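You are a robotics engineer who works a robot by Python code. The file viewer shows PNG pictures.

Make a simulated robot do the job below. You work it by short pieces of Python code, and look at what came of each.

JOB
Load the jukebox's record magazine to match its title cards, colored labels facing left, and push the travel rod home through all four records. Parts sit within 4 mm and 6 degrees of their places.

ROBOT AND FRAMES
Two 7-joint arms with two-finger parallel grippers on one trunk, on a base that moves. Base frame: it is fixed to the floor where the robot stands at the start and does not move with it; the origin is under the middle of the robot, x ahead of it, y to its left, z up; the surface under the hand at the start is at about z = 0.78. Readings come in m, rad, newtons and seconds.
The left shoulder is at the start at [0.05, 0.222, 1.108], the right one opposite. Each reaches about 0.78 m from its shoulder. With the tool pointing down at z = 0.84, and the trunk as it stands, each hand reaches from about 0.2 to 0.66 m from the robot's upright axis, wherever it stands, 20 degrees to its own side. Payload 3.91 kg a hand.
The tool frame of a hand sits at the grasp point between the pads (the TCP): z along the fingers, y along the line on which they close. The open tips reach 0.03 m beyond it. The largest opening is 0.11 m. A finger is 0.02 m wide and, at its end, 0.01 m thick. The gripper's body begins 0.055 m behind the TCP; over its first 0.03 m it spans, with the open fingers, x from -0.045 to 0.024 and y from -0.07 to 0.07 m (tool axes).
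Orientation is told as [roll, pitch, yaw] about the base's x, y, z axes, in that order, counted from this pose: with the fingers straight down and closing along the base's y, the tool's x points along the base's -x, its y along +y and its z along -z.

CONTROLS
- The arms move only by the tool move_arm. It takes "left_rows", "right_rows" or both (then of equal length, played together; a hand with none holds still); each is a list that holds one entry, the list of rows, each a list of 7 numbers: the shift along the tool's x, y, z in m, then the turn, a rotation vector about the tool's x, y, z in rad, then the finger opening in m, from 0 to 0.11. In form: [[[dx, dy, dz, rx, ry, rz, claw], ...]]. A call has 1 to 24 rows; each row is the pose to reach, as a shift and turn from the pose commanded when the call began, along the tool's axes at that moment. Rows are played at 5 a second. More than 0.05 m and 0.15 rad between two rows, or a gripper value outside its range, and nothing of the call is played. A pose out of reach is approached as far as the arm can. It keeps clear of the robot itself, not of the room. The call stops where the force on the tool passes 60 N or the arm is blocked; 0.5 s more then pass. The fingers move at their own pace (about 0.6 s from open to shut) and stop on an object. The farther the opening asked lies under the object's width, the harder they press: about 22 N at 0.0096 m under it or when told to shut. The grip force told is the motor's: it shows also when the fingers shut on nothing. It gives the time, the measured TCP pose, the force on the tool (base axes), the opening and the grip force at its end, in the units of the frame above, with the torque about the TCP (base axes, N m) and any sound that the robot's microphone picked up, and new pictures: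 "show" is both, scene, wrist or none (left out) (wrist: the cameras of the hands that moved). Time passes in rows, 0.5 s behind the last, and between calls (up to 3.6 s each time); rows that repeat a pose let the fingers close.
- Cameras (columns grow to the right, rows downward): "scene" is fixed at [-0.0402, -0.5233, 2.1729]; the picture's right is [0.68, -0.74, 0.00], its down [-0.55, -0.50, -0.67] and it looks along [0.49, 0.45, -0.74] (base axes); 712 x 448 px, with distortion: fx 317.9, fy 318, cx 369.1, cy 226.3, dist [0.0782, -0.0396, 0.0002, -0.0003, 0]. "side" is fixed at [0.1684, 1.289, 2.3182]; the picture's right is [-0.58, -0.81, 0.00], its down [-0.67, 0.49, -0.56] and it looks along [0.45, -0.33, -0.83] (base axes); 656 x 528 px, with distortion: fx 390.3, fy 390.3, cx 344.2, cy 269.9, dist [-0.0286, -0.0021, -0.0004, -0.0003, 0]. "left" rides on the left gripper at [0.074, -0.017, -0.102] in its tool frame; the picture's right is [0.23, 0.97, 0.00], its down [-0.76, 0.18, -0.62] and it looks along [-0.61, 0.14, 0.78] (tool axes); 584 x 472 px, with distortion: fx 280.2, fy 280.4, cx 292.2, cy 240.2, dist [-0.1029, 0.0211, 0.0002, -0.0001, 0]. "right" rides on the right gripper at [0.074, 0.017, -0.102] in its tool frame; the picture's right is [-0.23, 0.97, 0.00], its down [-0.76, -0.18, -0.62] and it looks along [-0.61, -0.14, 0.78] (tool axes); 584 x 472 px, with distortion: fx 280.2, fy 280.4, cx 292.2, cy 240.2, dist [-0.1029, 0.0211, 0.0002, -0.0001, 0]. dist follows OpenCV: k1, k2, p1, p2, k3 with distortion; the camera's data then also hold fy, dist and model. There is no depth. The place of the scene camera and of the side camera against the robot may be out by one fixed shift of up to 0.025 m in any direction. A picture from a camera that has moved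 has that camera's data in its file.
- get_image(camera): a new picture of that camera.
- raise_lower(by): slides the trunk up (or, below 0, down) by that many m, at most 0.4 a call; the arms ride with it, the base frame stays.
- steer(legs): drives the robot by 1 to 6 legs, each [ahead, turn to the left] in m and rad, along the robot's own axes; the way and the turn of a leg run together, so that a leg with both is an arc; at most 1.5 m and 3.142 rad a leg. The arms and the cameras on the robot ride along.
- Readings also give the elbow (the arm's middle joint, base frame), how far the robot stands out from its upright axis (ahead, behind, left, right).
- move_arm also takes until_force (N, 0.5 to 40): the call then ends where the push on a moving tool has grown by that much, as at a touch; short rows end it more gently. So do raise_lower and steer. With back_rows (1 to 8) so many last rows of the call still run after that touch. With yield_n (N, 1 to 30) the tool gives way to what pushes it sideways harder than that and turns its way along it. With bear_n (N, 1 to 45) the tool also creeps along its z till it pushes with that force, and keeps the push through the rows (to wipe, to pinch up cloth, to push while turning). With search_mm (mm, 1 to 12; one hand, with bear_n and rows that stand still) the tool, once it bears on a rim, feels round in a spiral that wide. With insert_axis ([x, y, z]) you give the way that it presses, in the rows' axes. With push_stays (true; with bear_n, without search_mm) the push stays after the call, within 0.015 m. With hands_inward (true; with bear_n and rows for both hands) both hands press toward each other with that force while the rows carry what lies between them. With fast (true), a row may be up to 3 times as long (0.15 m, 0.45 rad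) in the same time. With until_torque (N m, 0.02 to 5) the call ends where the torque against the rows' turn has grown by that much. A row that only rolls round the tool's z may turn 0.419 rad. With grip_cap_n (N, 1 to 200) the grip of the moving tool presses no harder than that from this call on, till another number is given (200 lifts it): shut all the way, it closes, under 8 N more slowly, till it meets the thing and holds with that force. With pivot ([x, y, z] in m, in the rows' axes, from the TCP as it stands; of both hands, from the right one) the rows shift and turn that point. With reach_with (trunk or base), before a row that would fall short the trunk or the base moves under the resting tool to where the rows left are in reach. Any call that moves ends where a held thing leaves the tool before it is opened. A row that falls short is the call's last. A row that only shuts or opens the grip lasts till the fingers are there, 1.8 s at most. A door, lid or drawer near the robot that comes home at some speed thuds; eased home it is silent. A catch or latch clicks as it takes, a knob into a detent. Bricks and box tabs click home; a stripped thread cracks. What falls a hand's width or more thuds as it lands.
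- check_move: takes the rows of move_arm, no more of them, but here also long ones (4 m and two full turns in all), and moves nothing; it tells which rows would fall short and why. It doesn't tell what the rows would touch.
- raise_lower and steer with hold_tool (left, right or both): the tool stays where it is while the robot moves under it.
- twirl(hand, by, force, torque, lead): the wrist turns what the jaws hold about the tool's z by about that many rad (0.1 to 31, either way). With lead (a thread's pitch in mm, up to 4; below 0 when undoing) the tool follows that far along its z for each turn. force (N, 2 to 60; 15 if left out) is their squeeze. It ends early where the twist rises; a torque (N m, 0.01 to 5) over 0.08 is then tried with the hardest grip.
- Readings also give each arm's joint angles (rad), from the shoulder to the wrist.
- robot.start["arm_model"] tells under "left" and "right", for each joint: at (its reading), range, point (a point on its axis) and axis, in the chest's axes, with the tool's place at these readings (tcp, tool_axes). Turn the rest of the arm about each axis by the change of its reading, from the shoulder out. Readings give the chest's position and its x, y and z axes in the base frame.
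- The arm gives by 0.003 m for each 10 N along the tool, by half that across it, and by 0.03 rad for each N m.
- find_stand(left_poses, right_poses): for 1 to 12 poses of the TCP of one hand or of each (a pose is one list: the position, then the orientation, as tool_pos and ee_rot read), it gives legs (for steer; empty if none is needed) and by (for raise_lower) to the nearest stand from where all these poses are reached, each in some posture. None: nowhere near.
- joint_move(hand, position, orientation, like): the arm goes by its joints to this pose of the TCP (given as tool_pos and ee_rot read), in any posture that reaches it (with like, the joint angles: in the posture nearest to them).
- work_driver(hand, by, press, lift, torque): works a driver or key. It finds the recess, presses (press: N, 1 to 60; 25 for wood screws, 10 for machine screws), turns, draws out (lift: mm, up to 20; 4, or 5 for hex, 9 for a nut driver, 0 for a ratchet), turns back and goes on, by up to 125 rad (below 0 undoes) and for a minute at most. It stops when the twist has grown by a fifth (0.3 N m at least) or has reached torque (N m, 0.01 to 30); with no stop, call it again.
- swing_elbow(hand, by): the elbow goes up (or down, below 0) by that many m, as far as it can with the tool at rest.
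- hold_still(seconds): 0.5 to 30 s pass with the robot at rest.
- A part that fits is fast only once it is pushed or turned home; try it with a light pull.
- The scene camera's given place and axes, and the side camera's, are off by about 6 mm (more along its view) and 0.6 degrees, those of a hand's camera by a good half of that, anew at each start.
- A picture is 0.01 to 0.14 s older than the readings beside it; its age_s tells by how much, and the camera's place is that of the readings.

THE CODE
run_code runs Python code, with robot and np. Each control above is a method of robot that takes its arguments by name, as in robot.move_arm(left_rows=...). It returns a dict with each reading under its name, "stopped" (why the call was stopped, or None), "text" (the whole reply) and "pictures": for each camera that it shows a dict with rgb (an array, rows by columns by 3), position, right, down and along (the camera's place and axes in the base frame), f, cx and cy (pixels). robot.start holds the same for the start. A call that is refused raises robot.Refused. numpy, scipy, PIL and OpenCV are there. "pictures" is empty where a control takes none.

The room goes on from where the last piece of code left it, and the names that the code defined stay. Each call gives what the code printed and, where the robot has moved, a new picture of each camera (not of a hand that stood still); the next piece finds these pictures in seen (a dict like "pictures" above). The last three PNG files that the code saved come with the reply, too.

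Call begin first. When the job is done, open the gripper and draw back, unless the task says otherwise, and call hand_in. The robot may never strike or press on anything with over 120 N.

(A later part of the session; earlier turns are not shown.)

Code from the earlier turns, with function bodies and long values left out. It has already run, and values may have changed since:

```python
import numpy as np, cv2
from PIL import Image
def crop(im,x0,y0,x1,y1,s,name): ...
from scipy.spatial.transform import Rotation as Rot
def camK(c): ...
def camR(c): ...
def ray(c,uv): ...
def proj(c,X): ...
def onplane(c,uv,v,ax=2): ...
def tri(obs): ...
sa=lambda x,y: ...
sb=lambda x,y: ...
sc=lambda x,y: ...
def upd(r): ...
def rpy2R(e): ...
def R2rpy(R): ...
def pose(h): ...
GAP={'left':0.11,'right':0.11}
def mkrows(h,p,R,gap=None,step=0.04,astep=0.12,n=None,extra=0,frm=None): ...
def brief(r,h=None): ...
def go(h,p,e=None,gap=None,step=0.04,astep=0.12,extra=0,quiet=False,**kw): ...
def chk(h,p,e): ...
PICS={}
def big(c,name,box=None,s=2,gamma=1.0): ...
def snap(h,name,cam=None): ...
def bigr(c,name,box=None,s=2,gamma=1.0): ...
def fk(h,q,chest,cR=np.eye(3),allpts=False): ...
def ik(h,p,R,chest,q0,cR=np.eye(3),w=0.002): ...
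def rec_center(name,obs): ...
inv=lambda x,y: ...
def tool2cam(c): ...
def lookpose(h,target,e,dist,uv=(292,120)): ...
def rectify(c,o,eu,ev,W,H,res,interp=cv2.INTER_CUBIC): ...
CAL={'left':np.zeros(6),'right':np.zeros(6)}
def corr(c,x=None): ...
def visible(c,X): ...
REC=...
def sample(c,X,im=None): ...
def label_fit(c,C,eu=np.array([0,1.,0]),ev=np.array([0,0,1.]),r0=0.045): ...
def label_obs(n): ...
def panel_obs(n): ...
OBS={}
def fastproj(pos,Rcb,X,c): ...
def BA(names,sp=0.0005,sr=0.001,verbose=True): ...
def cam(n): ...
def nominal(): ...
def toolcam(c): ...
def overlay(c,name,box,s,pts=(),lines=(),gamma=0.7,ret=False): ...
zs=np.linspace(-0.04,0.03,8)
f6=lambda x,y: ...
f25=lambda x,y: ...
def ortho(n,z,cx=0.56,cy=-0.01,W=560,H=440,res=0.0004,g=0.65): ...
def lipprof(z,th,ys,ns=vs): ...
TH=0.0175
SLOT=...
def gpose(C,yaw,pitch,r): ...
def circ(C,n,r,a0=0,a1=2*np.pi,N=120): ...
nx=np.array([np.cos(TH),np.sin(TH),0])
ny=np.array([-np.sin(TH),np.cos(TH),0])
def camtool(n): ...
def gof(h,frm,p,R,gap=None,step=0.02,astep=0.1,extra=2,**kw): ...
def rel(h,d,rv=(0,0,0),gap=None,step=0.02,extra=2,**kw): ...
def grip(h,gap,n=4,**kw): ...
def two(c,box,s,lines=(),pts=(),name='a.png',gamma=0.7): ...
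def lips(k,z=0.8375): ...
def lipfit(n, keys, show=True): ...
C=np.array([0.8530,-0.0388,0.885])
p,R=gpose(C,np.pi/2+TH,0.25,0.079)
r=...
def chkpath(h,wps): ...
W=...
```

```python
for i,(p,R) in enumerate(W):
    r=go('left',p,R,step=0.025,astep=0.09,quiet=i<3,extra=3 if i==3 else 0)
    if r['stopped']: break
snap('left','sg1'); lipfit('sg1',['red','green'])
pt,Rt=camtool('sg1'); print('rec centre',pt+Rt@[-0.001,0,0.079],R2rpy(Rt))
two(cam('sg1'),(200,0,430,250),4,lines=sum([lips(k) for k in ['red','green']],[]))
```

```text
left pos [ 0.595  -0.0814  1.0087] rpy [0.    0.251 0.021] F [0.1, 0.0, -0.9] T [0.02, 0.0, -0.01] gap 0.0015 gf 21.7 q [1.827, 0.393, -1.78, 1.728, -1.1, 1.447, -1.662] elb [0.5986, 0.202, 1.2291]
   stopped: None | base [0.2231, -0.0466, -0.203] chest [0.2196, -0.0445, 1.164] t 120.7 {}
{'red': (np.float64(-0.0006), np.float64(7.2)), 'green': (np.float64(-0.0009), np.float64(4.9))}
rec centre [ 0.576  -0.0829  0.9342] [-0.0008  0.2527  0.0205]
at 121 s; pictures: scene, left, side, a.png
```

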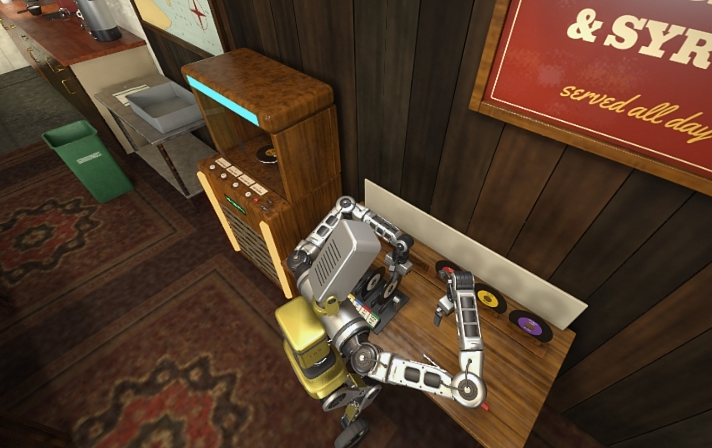

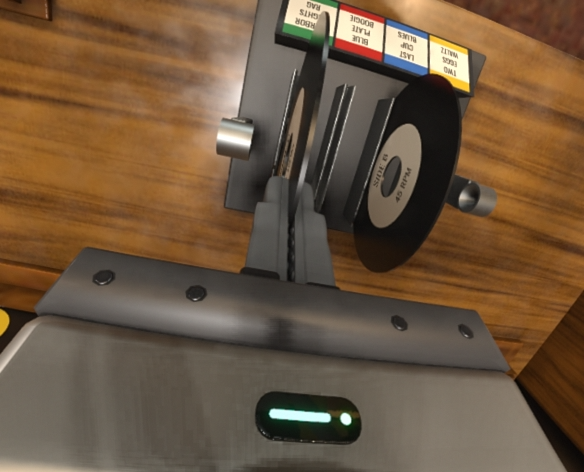

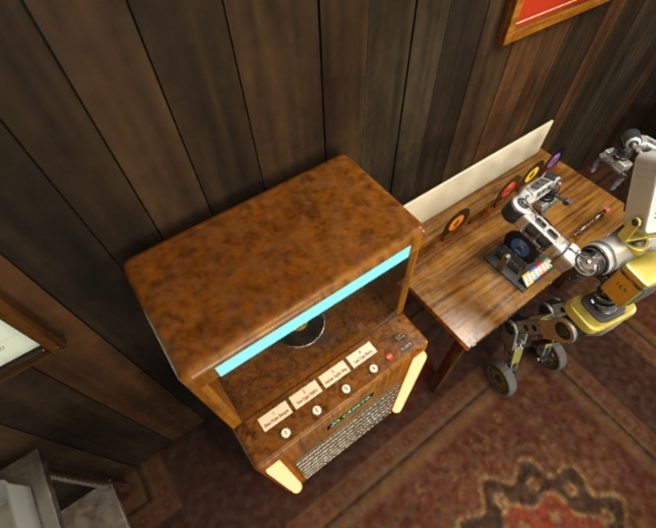

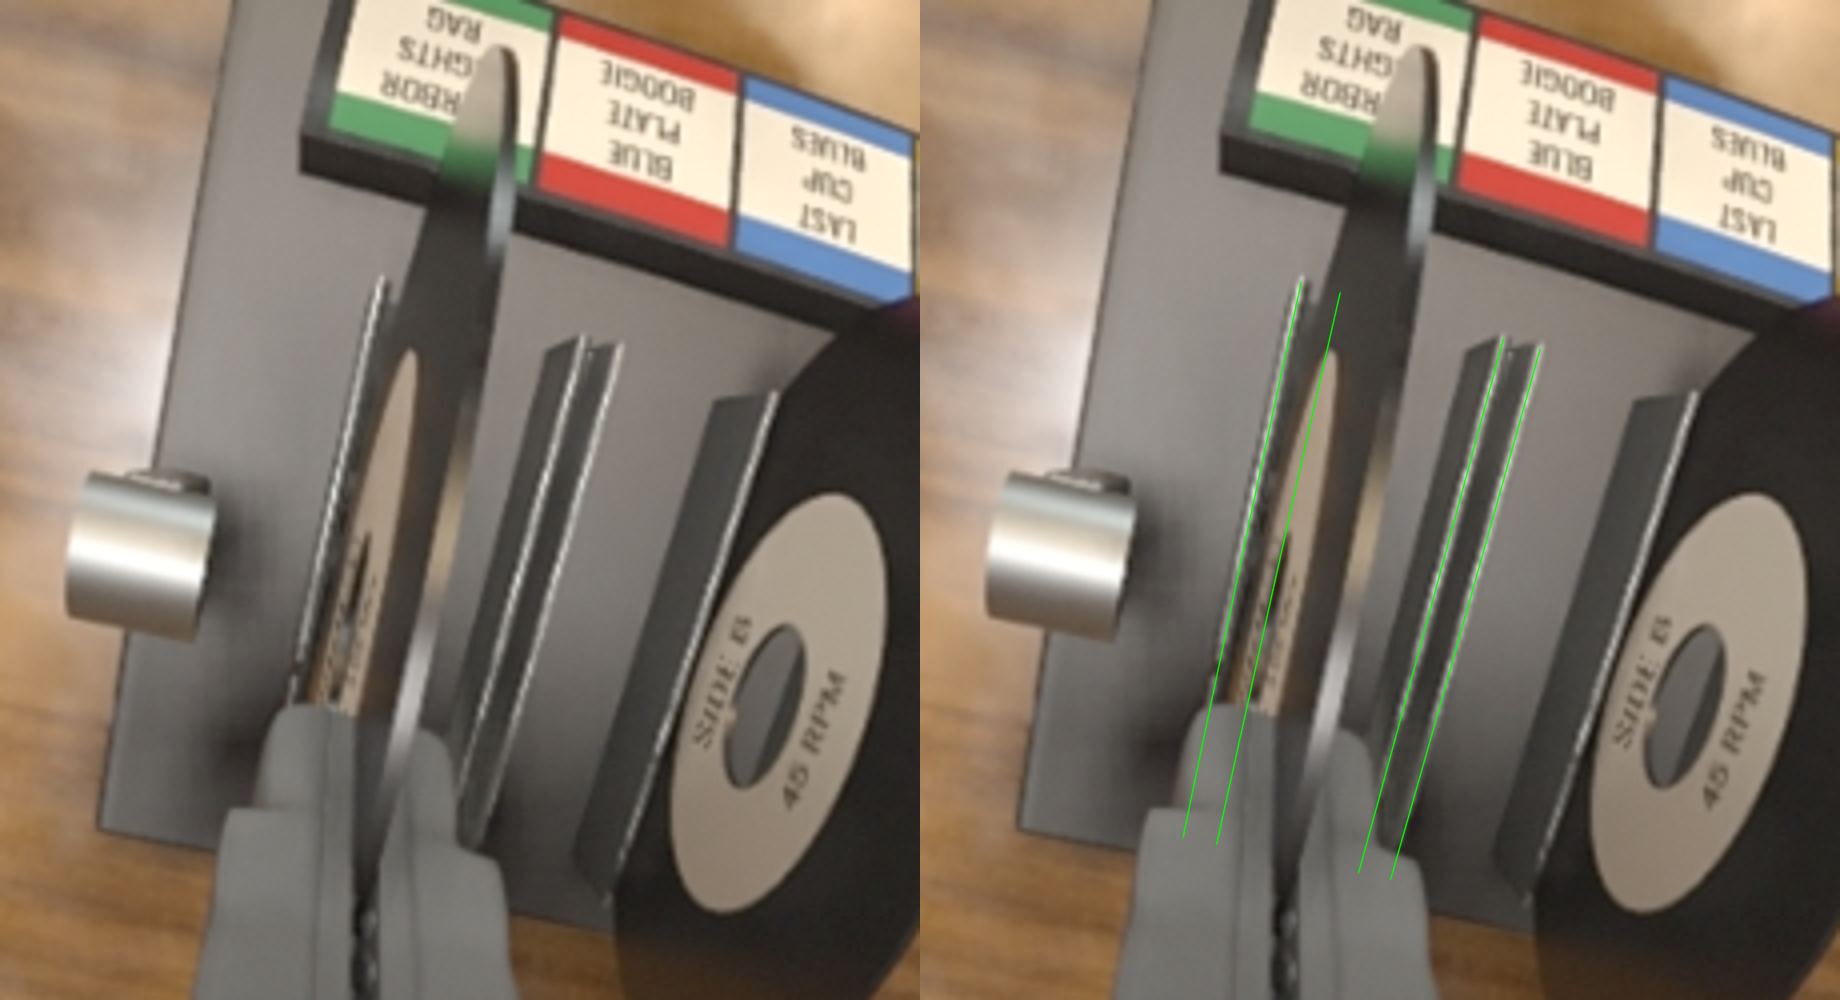

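```python
def lower(h,tag,off):
    r=rel(h,[0,0,-0.037],step=0.005,until_force=3,extra=1)
    if not r['stopped']: r=rel(h,[0,0,-0.018],step=0.001,until_force=2.5,extra=1)
    snap(h,tag); pt,Rt=camtool(tag); cc=pt+Rt@off; print('rec centre',cc,R2rpy(Rt)); return cc
rel('left',[-0.0008,-0.0003,0],extra=0)
cc=lower('left','sg2',[-0.001,0,0.079])
if cc[2]<0.8885:
    grip('left',0.008,n=3); grip('left',0.026,n=3)
    rel('left',[0,0,0.075],step=0.015)
snap('left','sg4')
two(cam('sg4'),(200,0,430,250),4,lines=[circ([*SLOT[k],0.886],ny,0.088) for k in ['green','blue']])
```

```text
left pos [ 0.5936 -0.081   1.0095] rpy [0.    0.251 0.021] F [0.7, 0.4, -0.6] T [0.01, 0.02, -0.02] gap 0.0015 gf 21.9 q [1.827, 0.394, -1.78, 1.733, -1.1, 1.445, -1.656] elb [0.5986, 0.202, 1.2291]
   stopped: None | base [0.2231, -0.0466, -0.203] chest [0.2195, -0.0445, 1.164] t 121.2 {}
left pos [ 0.5937 -0.0802  0.9716] rpy [0.    0.251 0.021] F [-0.4, 0.5, -0.3] T [0.01, -0.02, 0.01] gap 0.0015 gf 22.2 q [1.777, 0.384, -1.838, 1.737, -1.154, 1.374, -1.663] elb [0.6049, 0.2007, 1.2165]
   stopped: None | base [0.2231, -0.0466, -0.203] chest [0.2195, -0.0444, 1.1637] t 123.4 {}
left pos [ 0.5937 -0.0815  0.9609] rpy [0.    0.251 0.021] F [1.1, -0.1, 1.3] T [0.01, -0.02, 0.02] gap 0.0015 gf 22.0 q [1.756, 0.38, -1.848, 1.735, -1.175, 1.356, -1.665] elb [0.6043, 0.1993, 1.2086]
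   stopped: stopped in row 14 (left hand): the force on the tool changed by as much as was asked; the commanded pose now lies on the row's line, as far along as the tool got | base [0.2231, -0.0466, -0.203] chest [0.2195, -0.0445, 1.1637] t 126.7 {}
rec centre [ 0.5749 -0.083   0.8844] [-0.      0.2513  0.0228]
left pos [ 0.5937 -0.0815  0.9609] rpy [0.    0.251 0.021] F [-0.5, -0.4, 0.9] T [-0.01, -0.04, 0.0] gap 0.0082 gf 0.0 q [1.756, 0.382, -1.848, 1.735, -1.175, 1.356, -1.665] elb [0.6043, 0.1993, 1.2086]
   stopped: None | base [0.2231, -0.0466, -0.203] chest [0.2195, -0.0445, 1.1637] t 127.7 {}
left pos [ 0.5937 -0.0815  0.9609] rpy [0.    0.251 0.021] F [0.1, 0.0, -0.5] T [-0.02, 0.01, -0.01] gap 0.0256 gf 0.0 q [1.756, 0.382, -1.848, 1.735, -1.175, 1.356, -1.665] elb [0.6043, 0.1993, 1.2086]
   stopped: None | base [0.2231, -0.0466, -0.203] chest [0.2195, -0.0445, 1.1637] t 128.7 {}
left pos [ 0.5941 -0.0799  1.036 ] rpy [0.    0.251 0.021] F [-0.5, 0.4, 0.2] T [-0.03, -0.03, 0.0] gap 0.0256 gf 0.0 q [1.868, 0.398, -1.74, 1.719, -1.056, 1.499, -1.655] elb [0.5984, 0.2076, 1.2431]
   stopped: None | base [0.2231, -0.0466, -0.203] chest [0.2196, -0.0444, 1.1637] t 130.4 {}
at 130 s; pictures: scene, left, side, a.png
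```

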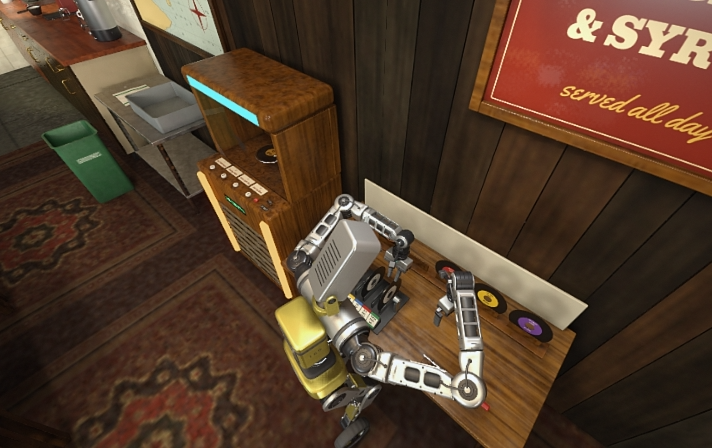

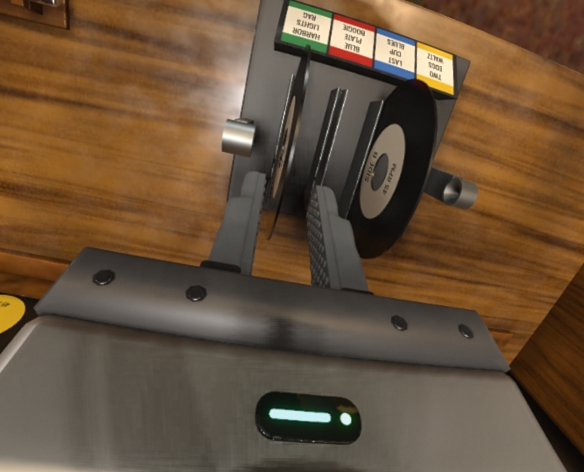

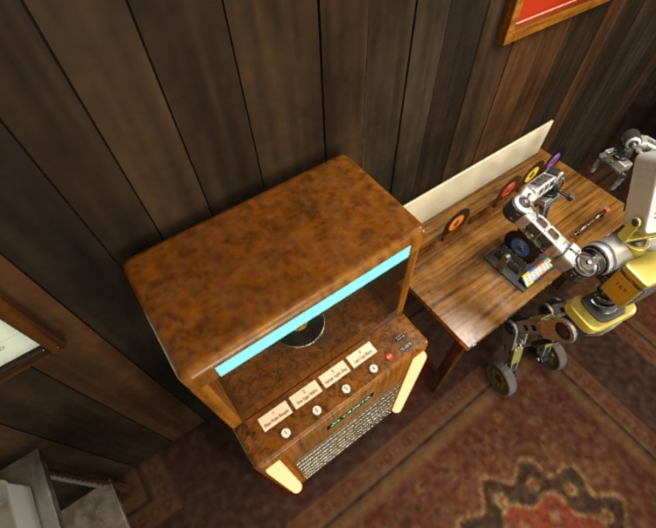

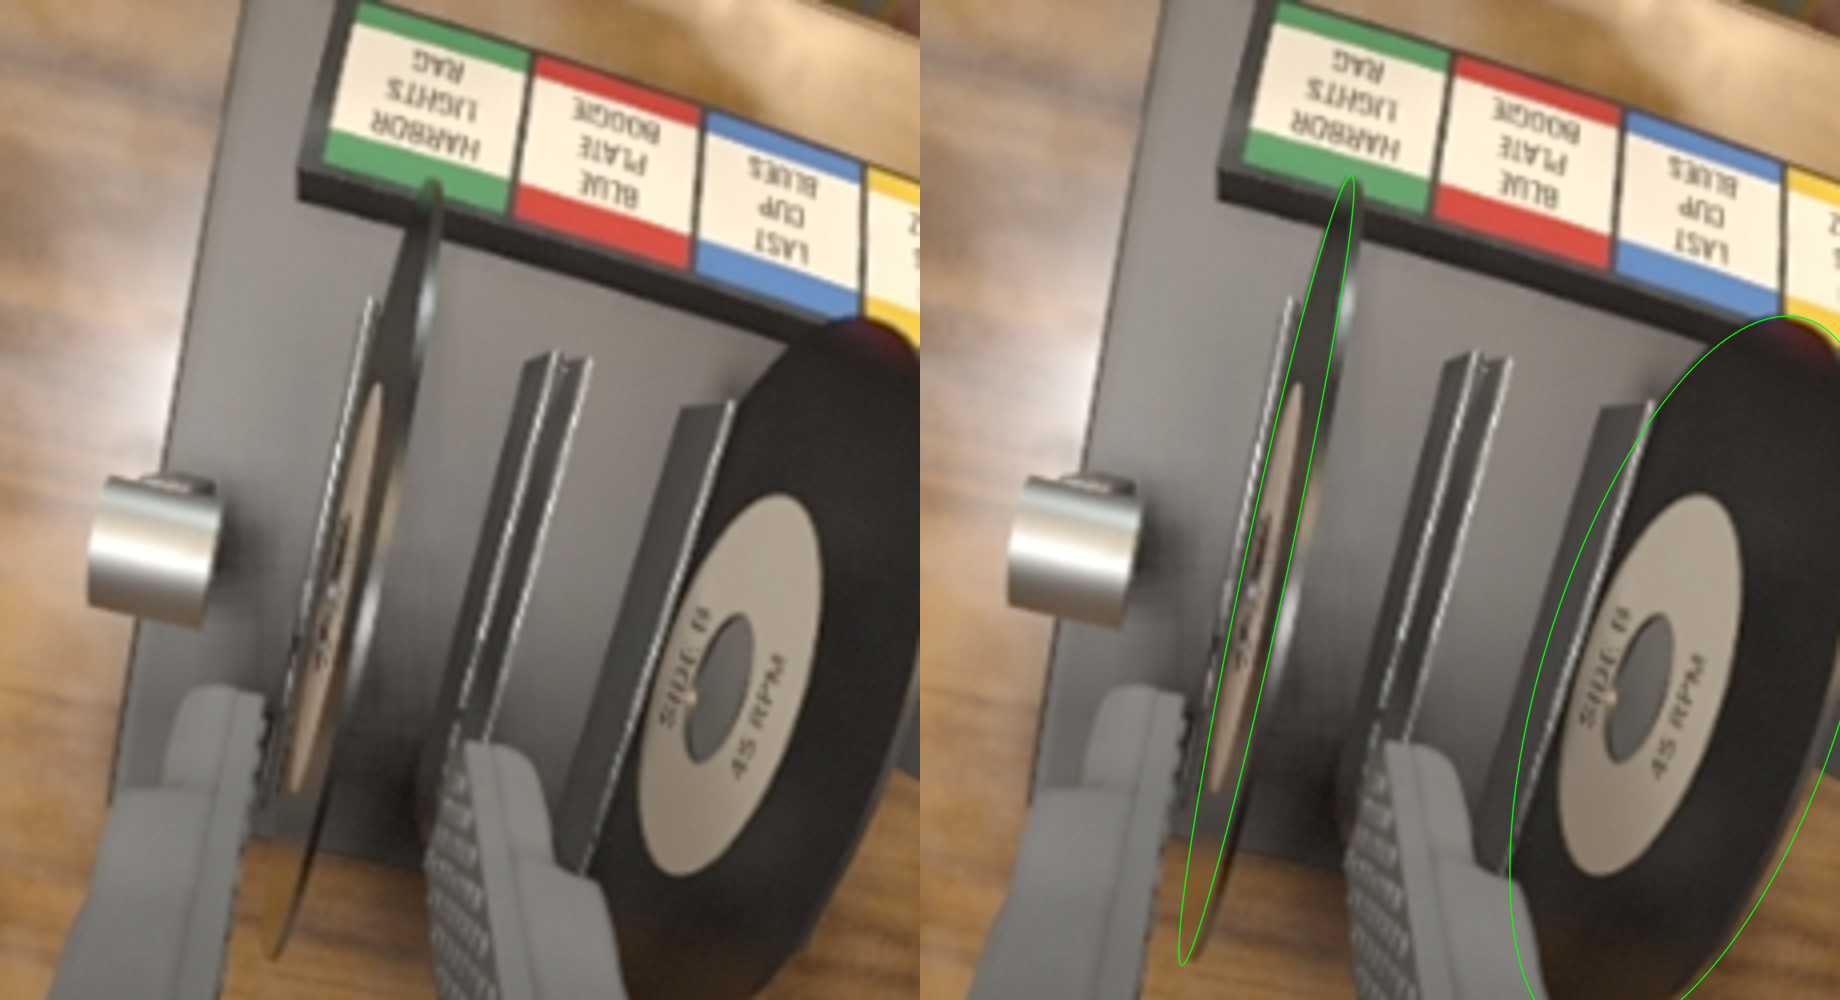

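```python
go('left',[0.60,-0.06,1.11],[0,0,0],quiet=True)
go('left',[0.60,0.20,1.12],[0,0,0],gap=0.11)
r=upd(robot.steer(legs=[[0,0.39]])); brief(r)
```

```text
left pos [0.5994 0.2011 1.1223] rpy [-0.003  0.    -0.002] F [-0.2, 0.1, 0.4] T [0.02, -0.03, 0.02] gap 0.1098 gf 0.1 q [2.162, 1.318, -1.669, 2.1, -1.19, 1.897, -2.103] elb [0.4479, 0.4244, 1.2129]
   stopped: None | base [0.2231, -0.0466, -0.203] chest [0.2194, -0.0448, 1.1612] t 133.3 {}
left pos [0.4782 0.3276 1.1224] rpy [-0.001  0.     0.392] F [0.8, -0.3, -0.3] T [0.01, 0.03, 0.01] gap 0.1098 gf 0.1 q [2.161, 1.314, -1.669, 2.098, -1.19, 1.899, -2.101] elb [0.2533, 0.4775, 1.2109]
right pos [ 0.6422 -0.2195  1.1485] rpy [ 0.003  0.007 -1.386] F [0.8, 0.0, -0.1] T [0.05, -0.01, 0.0] gap 0.11 gf 0.0 q [2.025, 1.004, -1.52, 1.888, -1.187, 1.892, -0.609] elb [0.5122, -0.4577, 1.2407]
   stopped: None | base [0.2202, -0.0454, 0.19] chest [0.2195, -0.0449, 1.1612] t 134.9 {}
at 135 s; pictures: scene, right, left, side
```

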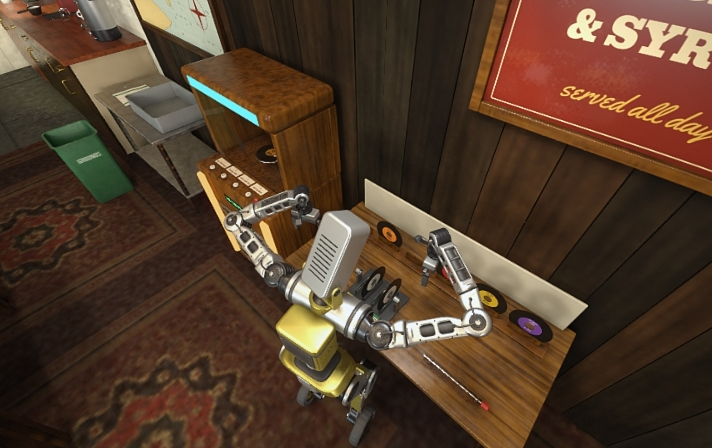

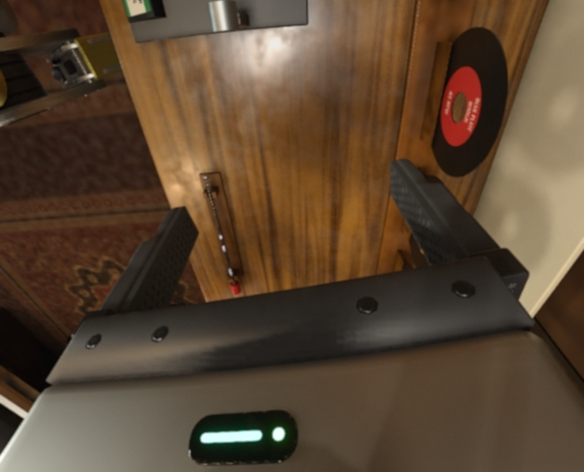

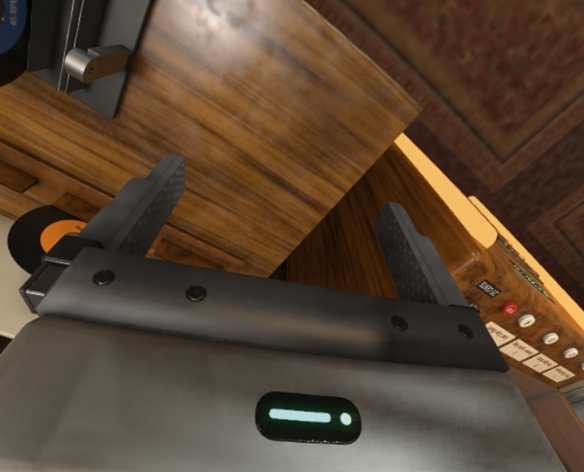

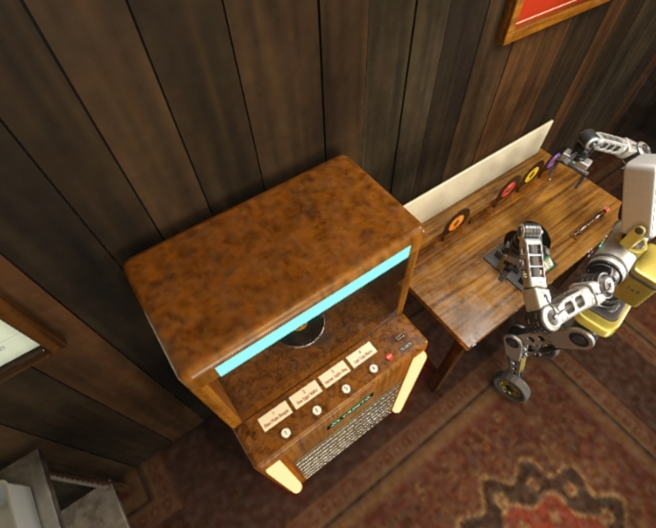

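```python
snap('right','R2')
views=[([0.70,-0.30,1.06],[0,-0.4,-0.5]),([0.70,-0.36,1.04],[0,-0.6,0.2]),([0.70,-0.18,1.06],[0,-0.3,0.3]),([0.54,-0.06,1.05],[0,0.3,0.0]),([0.49,-0.06,1.05],[0,0,-0.8]),([0.48,-0.05,1.05],[0,0,-1.57]),([0.48,-0.04,1.05],[0,0,-2.4]),([0.48,-0.05,1.05],[0,0,-3.14]),([0.49,-0.07,1.05],[0,0,-3.9]),([0.50,-0.09,1.04],[0,0,-4.6])]
ims=[]
for i,(p,e) in enumerate(views):
    t=chk('right',p,e)
    if not t.startswith('every'): print(i,t); continue
    r=go('right',p,e,extra=3)
    if r['stopped']: break
    c=snap('right',f'e{i}'); ims.append(np.asarray(c['rgb'])[:310])
while len(ims)<12: ims.append(ims[0]*0)
Image.fromarray(np.vstack([np.hstack(ims[i:i+3]) for i in range(0,12,3)])).save('a.png')
```

```text
right pos [ 0.6981 -0.2998  1.0615] rpy [-0.005 -0.398 -0.501] F [-0.1, 0.0, -0.2] T [-0.01, -0.01, 0.02] gap 0.11 gf 0.0 q [1.841, 1.232, -1.616, 2.08, -1.792, 1.695, -1.644] elb [0.4752, -0.5, 1.1942]
   stopped: None | base [0.2202, -0.0454, 0.192] chest [0.2194, -0.0447, 1.1612] t 137.5 {}
right pos [ 0.7011 -0.3601  1.0391] rpy [-0.002 -0.61   0.208] F [0.2, 0.7, -1.0] T [-0.01, 0.02, 0.0] gap 0.11 gf 0.1 q [1.747, 1.665, -1.616, 2.155, -1.806, 1.154, -2.616] elb [0.3586, -0.5471, 1.1606]
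   stopped: None | base [0.2202, -0.0454, 0.192] chest [0.2194, -0.0447, 1.1612] t 139.6 {}
right pos [ 0.7009 -0.1805  1.0604] rpy [ 0.001 -0.298  0.296] F [0.3, -0.1, -0.2] T [0.0, 0.01, 0.0] gap 0.11 gf 0.1 q [1.843, 1.002, -1.623, 2.002, -1.595, 1.485, -2.243] elb [0.5233, -0.4543, 1.2096]
   stopped: None | base [0.2202, -0.0454, 0.192] chest [0.22, -0.0438, 1.1631] t 141.3 {}
right pos [ 0.5389 -0.0592  1.0495] rpy [-0.001  0.3    0.001] F [-1.0, 0.2, -0.4] T [0.0, 0.0, 0.0] gap 0.11 gf 0.1 q [1.827, 0.576, -1.607, 1.993, -1.033, 1.566, -1.536] elb [0.59, -0.3463, 1.2273]
   stopped: None | base [0.2202, -0.0454, 0.192] chest [0.2206, -0.0449, 1.1618] t 143.2 {}
right pos [ 0.4909 -0.0601  1.0511] rpy [-0.001  0.003 -0.804] F [0.7, 0.0, -0.2] T [0.0, 0.01, 0.03] gap 0.11 gf 0.1 q [2.073, 0.51, -1.709, 2.3, -1.162, 1.374, -0.428] elb [0.5707, -0.3343, 1.2894]
   stopped: None | base [0.2202, -0.0454, 0.192] chest [0.2207, -0.0453, 1.1622] t 145.5 {}
right pos [ 0.4804 -0.0517  1.0507] rpy [-0.001  0.    -1.569] F [0.3, -0.7, -0.4] T [0.03, 0.03, 0.02] gap 0.11 gf 0.1 q [2.178, 0.443, -1.782, 2.3, -1.103, 1.272, 0.346] elb [0.5587, -0.317, 1.3176]
   stopped: None | base [0.2202, -0.0454, 0.192] chest [0.2207, -0.0452, 1.1617] t 147.6 {}
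right pos [ 0.4802 -0.0385  1.0505] rpy [-0.003 -0.002 -2.398] F [-0.3, 0.2, 0.0] T [0.05, 0.02, 0.04] gap 0.11 gf 0.1 q [2.3, 0.37, -1.888, 2.267, -1.025, 1.155, 1.115] elb [0.5411, -0.2988, 1.3472]
   stopped: None | base [0.2202, -0.0454, 0.192] chest [0.2206, -0.0449, 1.1618] t 149.7 {}
right pos [ 0.4799 -0.0496  1.0498] rpy [0.004 0.    3.142] F [-0.6, 0.5, 0.1] T [0.0, 0.03, -0.01] gap 0.11 gf 0.1 q [2.447, 0.353, -2.018, 2.306, -0.937, 1.038, 1.773] elb [0.515, -0.3016, 1.3743]
   stopped: None | base [0.2202, -0.0454, 0.192] chest [0.2192, -0.0437, 1.1635] t 151.8 {}
right pos [ 0.49   -0.0704  1.0492] rpy [-0.004 -0.001  2.383] F [0.9, -0.1, 0.5] T [0.02, -0.02, 0.03] gap 0.11 gf 0.1 q [2.615, 0.351, -2.196, 2.335, -0.817, 0.925, 2.349] elb [0.4754, -0.3091, 1.3998]
   stopped: None | base [0.2202, -0.0454, 0.192] chest [0.2216, -0.045, 1.1618] t 153.9 {}
right pos [ 0.4996 -0.0911  1.0409] rpy [0.    0.001 1.681] F [0.5, -0.6, 0.6] T [-0.01, -0.02, -0.02] gap 0.11 gf 0.0 q [2.705, 0.326, -2.354, 2.367, -0.754, 0.827, 2.902] elb [0.4565, -0.3085, 1.4183]
   stopped: None | base [0.2202, -0.0454, 0.192] chest [0.2201, -0.0435, 1.1622] t 155.8 {}
at 156 s; pictures: scene, right, side, a.png
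```

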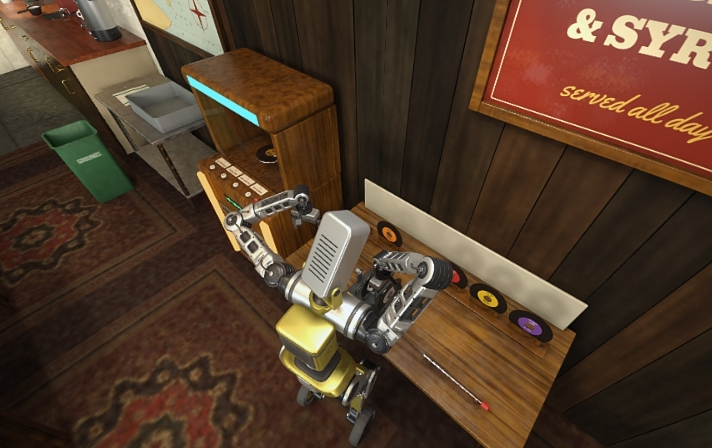

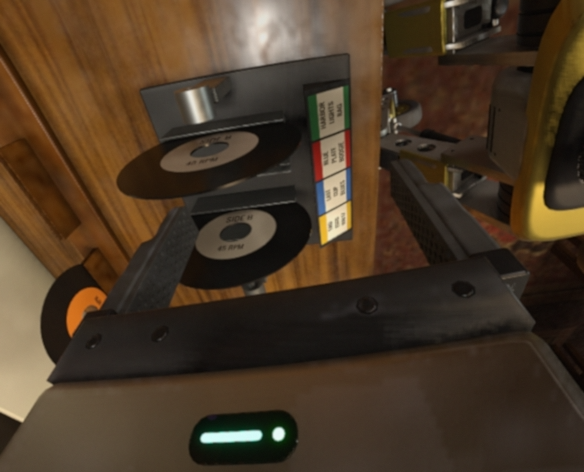

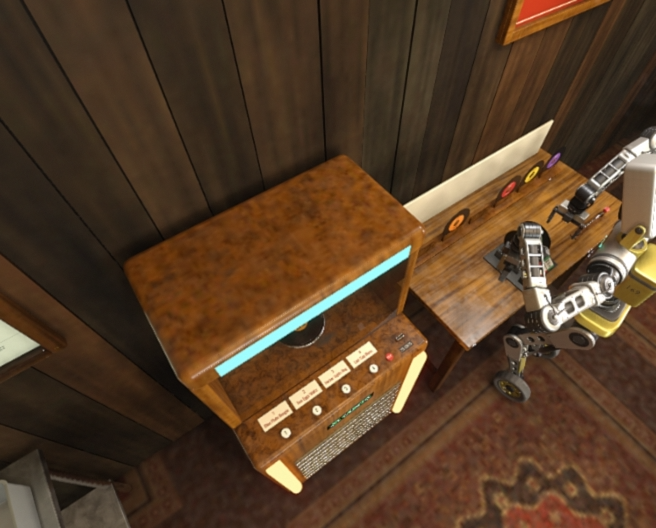

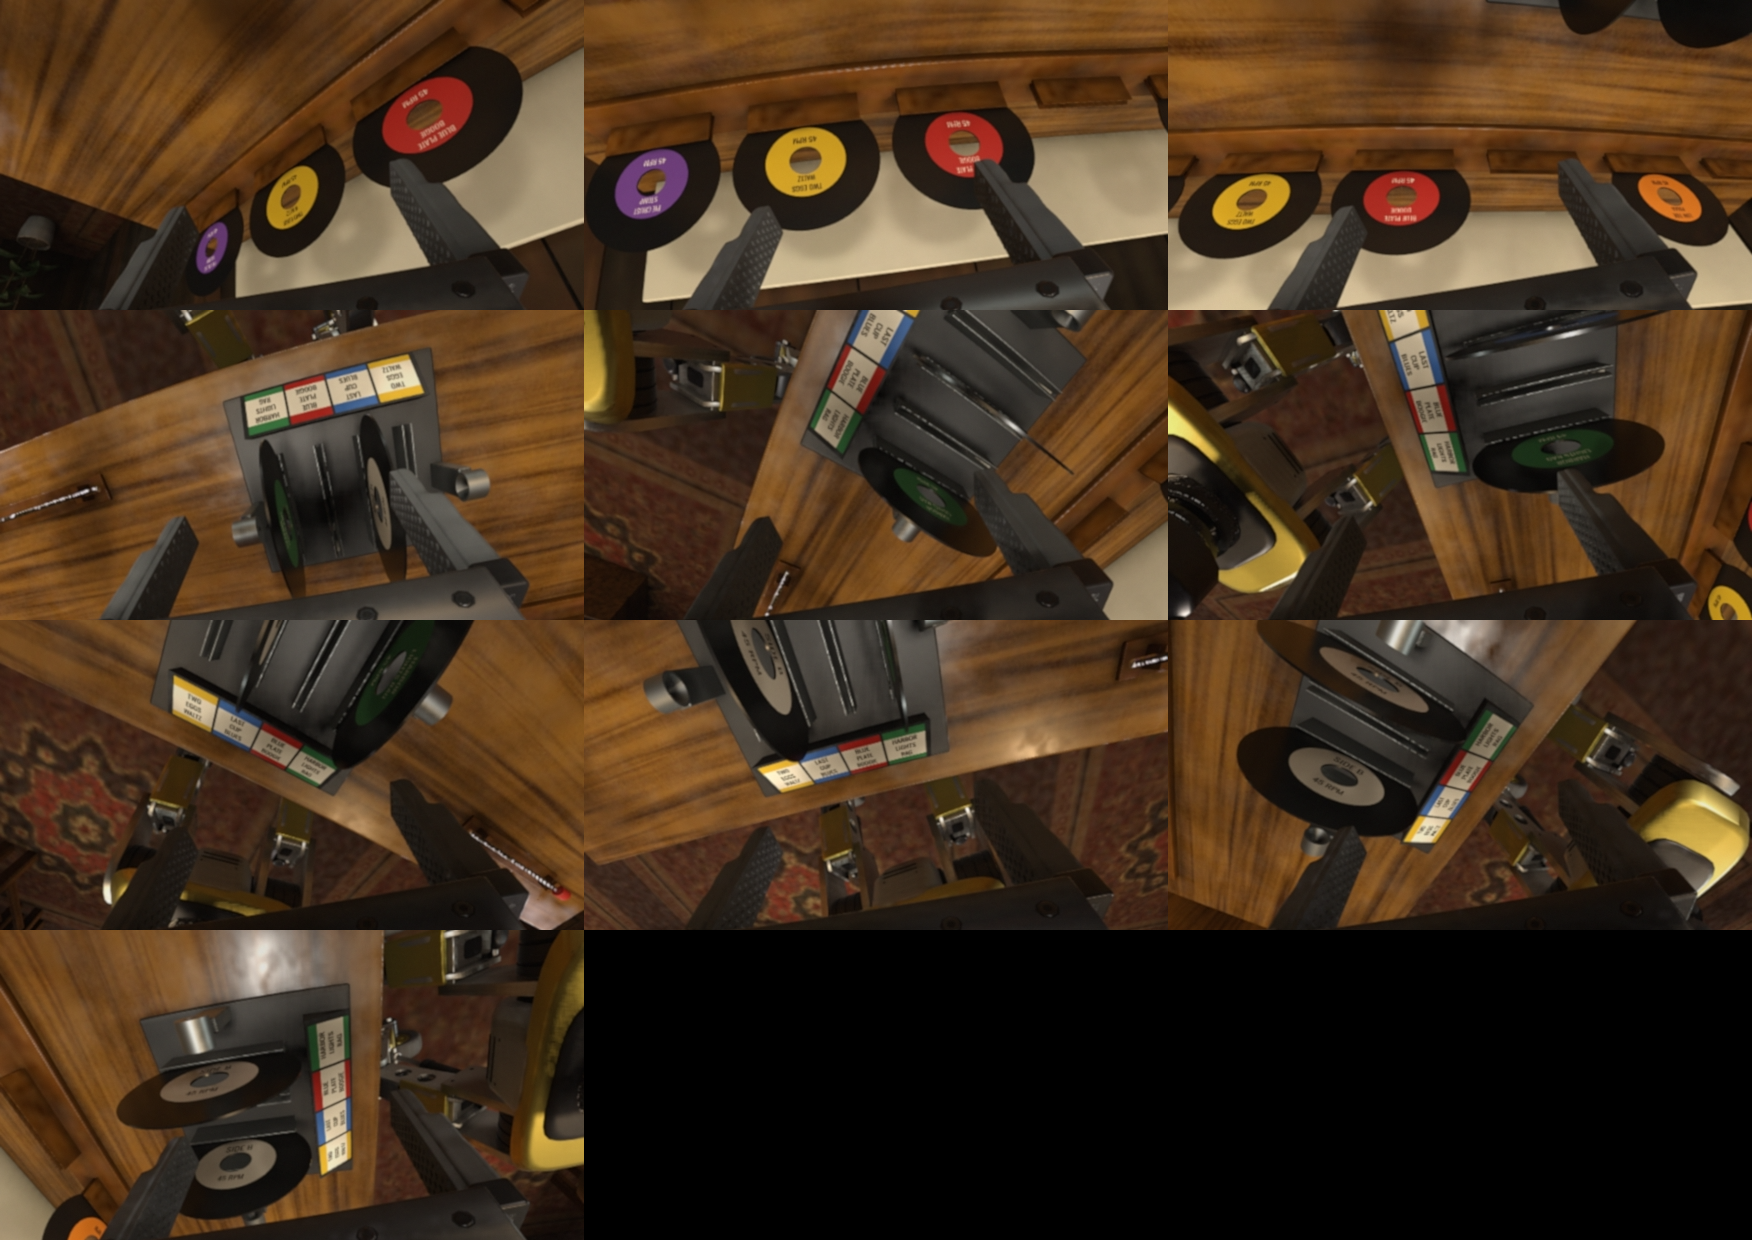

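```python
go('right',[0.56,-0.20,1.07],[0,0,-3.1],quiet=True)
go('right',[0.68,-0.28,1.07],[0,0,-1.57],gap=0.0,extra=4)
snap('right','closedR')
RECall=dict(REC); REC.pop('blue');REC.pop('green')
for n in ['R2']+[f'e{i}' for i in range(10)]+['sg4']:
    OBS[n]={**label_obs(n),**panel_obs(n)}; print(n,list(OBS[n]))
cl,cr,PTS,VV=BA(list(OBS),sp=0.0005,sr=0.0012)
for k,v in PTS.items(): print(k,v)
CAL['right']=cr; print(cl-CAL['left'])
overlay(toolcam(PICS['closedR']),'a.png',(210,140,380,290),6,pts=[[0.01,0,z] for z in zs]+[[-0.01,0,0.03]])
```

```text
right pos [ 0.6774 -0.2791  1.071 ] rpy [-0.005 -0.001 -1.569] F [0.4, -0.3, 0.8] T [0.0, 0.0, 0.01] gap 0.0002 gf 17.2 q [2.264, 1.119, -2.098, 1.866, -1.267, 1.597, -0.709] elb [0.4759, -0.484, 1.246]
   stopped: None | base [0.2202, -0.0454, 0.192] chest [0.22, -0.0436, 1.1626] t 162.4 {}
R2 red [ 0.8562 -0.2279  0.884 ] 0.0475 0.0005
R2 ['red']
e0 red [ 0.8562 -0.2282  0.8839] 0.0476 0.0002
e0 yellow [ 0.8595 -0.42    0.8847] 0.0476 0.0003
e0 purple [ 0.863  -0.613   0.8848] 0.0478 0.0003
e0 ['red', 'yellow', 'purple']
e1 red [ 0.8562 -0.2276  0.885 ] 0.0478 0.0002
e1 yellow [ 0.8595 -0.4188  0.8848] 0.0476 0.0002
e1 purple [ 0.863  -0.6107  0.885 ] 0.0472 0.0004
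code17:11: RuntimeWarning: overflow encountered in cast
  uv=proj(c,X.reshape(-1,3)).reshape(H,W,2).astype(np.float32)
e1 ['red', 'yellow', 'purple']
e2 orange [0.8498 0.1523 0.8858] 0.0484 0.0005
e2 red [ 0.8562 -0.2276  0.8869] 0.0471 0.0002
e2 yellow [ 0.8595 -0.4178  0.8876] 0.0469 0.0004
e2 ['orange', 'red', 'yellow']
e3 ['p00', 'p01', 'p10', 'p11', 'p20', 'p21', 'p30', 'p31', 'p40', 'p41']
e4 ['p20', 'p21', 'p30', 'p31', 'p40', 'p41']
e5 ['p11', 'p20', 'p21', 'p30', 'p31', 'p40', 'p41']
e6 ['p00', 'p01', 'p10', 'p11', 'p20', 'p21', 'p30', 'p31', 'p40', 'p41']
e7 ['p00', 'p01', 'p11', 'p20', 'p21', 'p30', 'p31', 'p40', 'p41']
e8 ['p00', 'p01', 'p10', 'p11', 'p20', 'p21', 'p30', 'p31', 'p40', 'p41']
e9 ['p00', 'p01', 'p10', 'p11', 'p20', 'p21', 'p30', 'p31', 'p40', 'p41']
sg4 ['p00', 'p01', 'p10', 'p11', 'p20', 'p21', 'p30', 'p31', 'p40']
left [ 0.0021  0.0016 -0.0036 -0.0036  0.006  -0.0032] +- [0.0005 0.0007 0.0006 0.0017 0.0013 0.0011]
right [ 0.0031  0.0003 -0.0015  0.0028  0.0022  0.0018] +- [0.0005 0.0007 0.0006 0.0018 0.0013 0.001 ]
m1 2 rms px 0.07 [-0.0001 -0.0008 -0.0002 -0.0012  0.0001  0.0001]
r1 2 rms px 0.11 [-0.0002 -0.0005 -0.0002 -0.0003  0.0005 -0.0009]
r2 4 rms px 0.05 [ 0.0002 -0.0001  0.0004 -0.0003 -0.0009 -0.0004]
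R0 10 rms px 0.09 [-0.0003 -0.     -0.0003 -0.0007  0.0008  0.0004]
body1 3 rms px 0.07 [ 0.0003  0.0003  0.0002  0.0007 -0.0004 -0.0005]
L0 2 rms px 0.11 [ 0.      0.0002 -0.0001  0.0004  0.0001  0.0004]
R1 1 rms px 0.04 [-0.0001 -0.0001  0.     -0.0002  0.0001 -0.0003]
c0 6 rms px 0.12 [-0.0008 -0.0002 -0.0002 -0.      0.0011 -0.0005]
c1 10 rms px 0.07 [ 0.0002  0.0007  0.0002  0.0011 -0.0002  0.0002]
c2 8 rms px 0.05 [-0.0001  0.0004  0.0003  0.0008  0.0002  0.    ]
c3 10 rms px 0.06 [-0.0003 -0.0002 -0.0001 -0.0005  0.0005  0.0003]
c4 10 rms px 0.1 [ 0.0003  0.     -0.0001 -0.     -0.0003  0.    ]
c5 8 rms px 0.11 [ 0.0004 -0.0001 -0.0002  0.     -0.0006 -0.    ]
Ls 10 rms px 0.1 [ 0.0002  0.0006  0.0001  0.0011 -0.0006  0.0002]
Rs 10 rms px 0.06 [ 0.0002  0.0003  0.0001  0.0007 -0.0008 -0.0002]
d0 4 rms px 0.26 [ 0.0003  0.0001 -0.0002 -0.     -0.0002 -0.0009]
d1 2 rms px 0.05 [ 0.0001  0.0002  0.0002  0.0004 -0.0004  0.0001]
d3 2 rms px 0.11 [-0.      0.0005  0.0001  0.0003 -0.0001  0.0008]
R2 1 rms px 0.02 [ 0.      0.      0.      0.     -0.0001  0.    ]
e0 3 rms px 0.08 [ 0.0003  0.0002  0.0001  0.0003 -0.0006  0.0006]
e1 3 rms px 0.07 [ 0.0001 -0.0001  0.0001 -0.0002 -0.0003  0.    ]
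e2 3 rms px 0.08 [-0.0003 -0.0001 -0.0004  0.0002  0.0012 -0.0007]
e3 10 rms px 0.06 [ 0.0003 -0.0003 -0.0001 -0.0006 -0.0007  0.0001]
e4 6 rms px 0.09 [-0.0003 -0.     -0.0001  0.      0.0005  0.    ]
e5 7 rms px 0.1 [-0.0007 -0.      0.      0.      0.0011 -0.0001]
e6 10 rms px 0.11 [ 0.0004 -0.0009  0.0004 -0.0015 -0.0005  0.0003]
e7 9 rms px 0.04 [-0.      0.0002 -0.      0.0003  0.     -0.0002]
e8 10 rms px 0.07 [-0.0001  0.     -0.0001 -0.0001 -0.      0.0004]
e9 10 rms px 0.09 [-0.0005 -0.0001  0.0001 -0.0003  0.0008  0.0004]
sg4 9 rms px 0.13 [ 0.0002 -0.0002  0.0001 -0.0004 -0.0002  0.    ]
blue [0.8462 0.3427 0.8856]
green [ 0.8519 -0.0378  0.8859]
orange [0.8503 0.1529 0.8849]
p00 [0.465  0.0877 0.8279]
p01 [0.4334 0.0891 0.8048]
p10 [0.4653 0.0407 0.8273]
p11 [0.4339 0.0414 0.8047]
p20 [ 0.4659 -0.0082  0.8269]
p21 [ 0.4344 -0.0082  0.8047]
p30 [ 0.4664 -0.0578  0.8266]
p31 [ 0.4349 -0.0582  0.8045]
p40 [ 0.4668 -0.1063  0.8262]
p41 [ 0.4353 -0.1072  0.8042]
purple [ 0.8618 -0.6093  0.8863]
red [ 0.8558 -0.2278  0.8859]
yellow [ 0.8598 -0.4188  0.8854]
[ 0.      0.0003 -0.0002 -0.0002 -0.0006  0.0005]
at 162 s; pictures: scene, right, side, a.png
```

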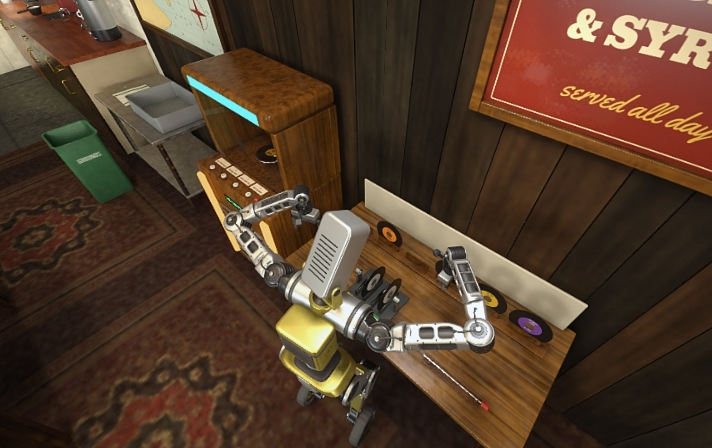

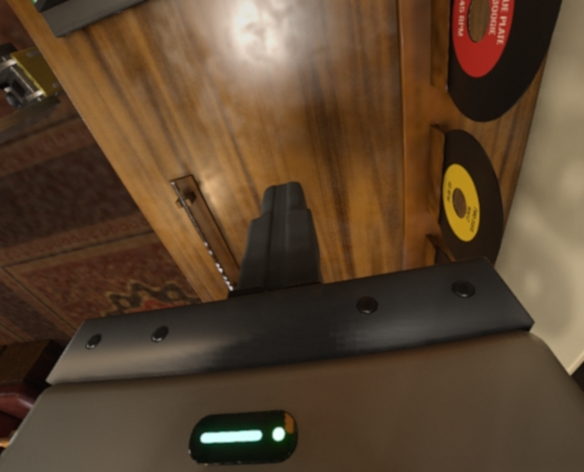

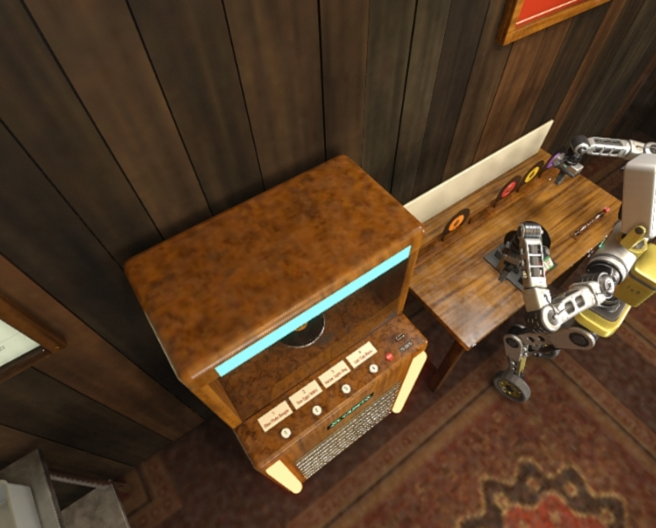

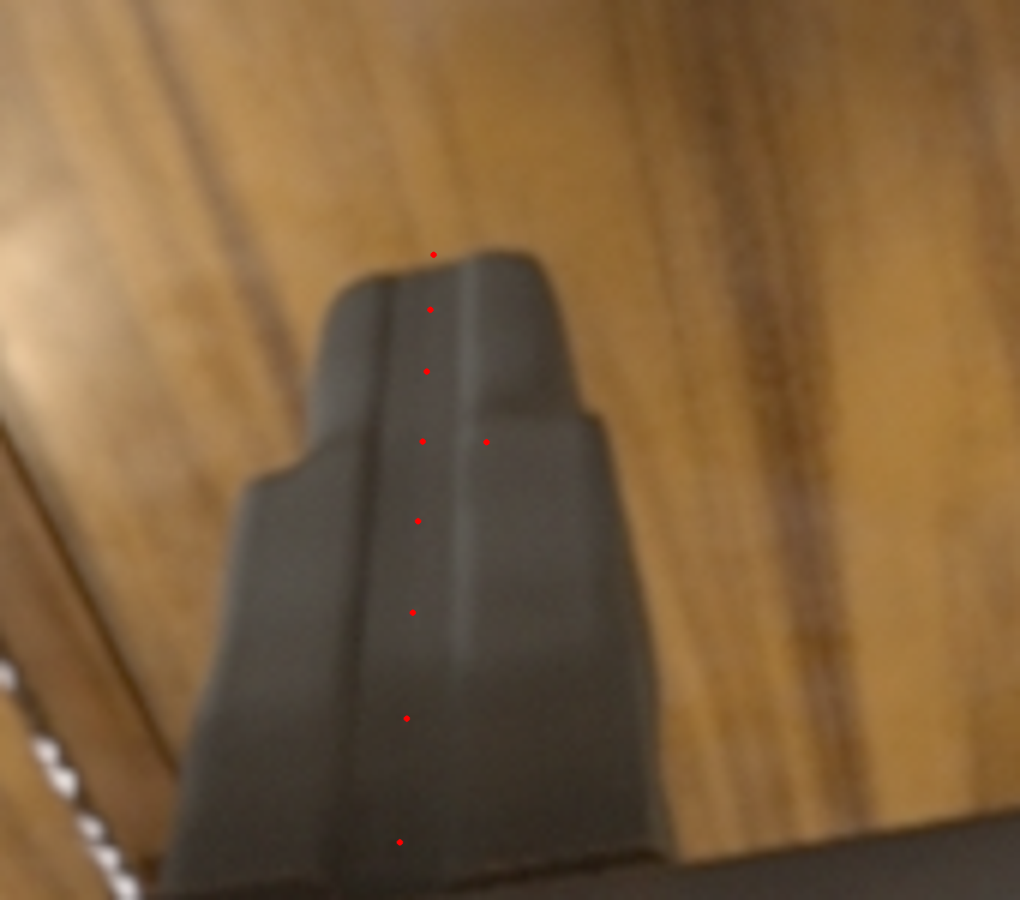

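```python
CAL['left']=cl
for k in SLOT: SLOT[k]=SLOT[k]+[0.0001,0.0002]
C=np.array([0.8570,-0.228,0.8855])
p,R=gpose(C,-np.pi/2+TH,0.0,0.145)
print(chkpath('right',[(p+[-0.02,0,0.03],R),(p,R),gpose(C,-np.pi/2+TH,0.0,0.078)]))
go('right',p+[-0.02,0,0.03],R,gap=0.04,quiet=True)
go('right',p,R,extra=3)
c=snap('right','pr1')
two(cam('pr1'),(200,0,380,290),4,lines=[circ(C,nx,0.088)])
```

```text
every row is in reach
right pos [ 0.8584 -0.2287  1.0301] rpy [ 0.005 -0.003 -1.556] F [0.1, -0.4, -0.6] T [0.0, 0.01, 0.0] gap 0.04 gf 0.0 q [1.859, 0.531, -2.021, 0.859, -1.192, 1.51, -1.134] elb [0.5886, -0.335, 1.2258]
   stopped: None | base [0.2202, -0.0454, 0.192] chest [0.2207, -0.0443, 1.1632] t 164.8 {}
at 165 s; pictures: scene, right, side, a.png
```

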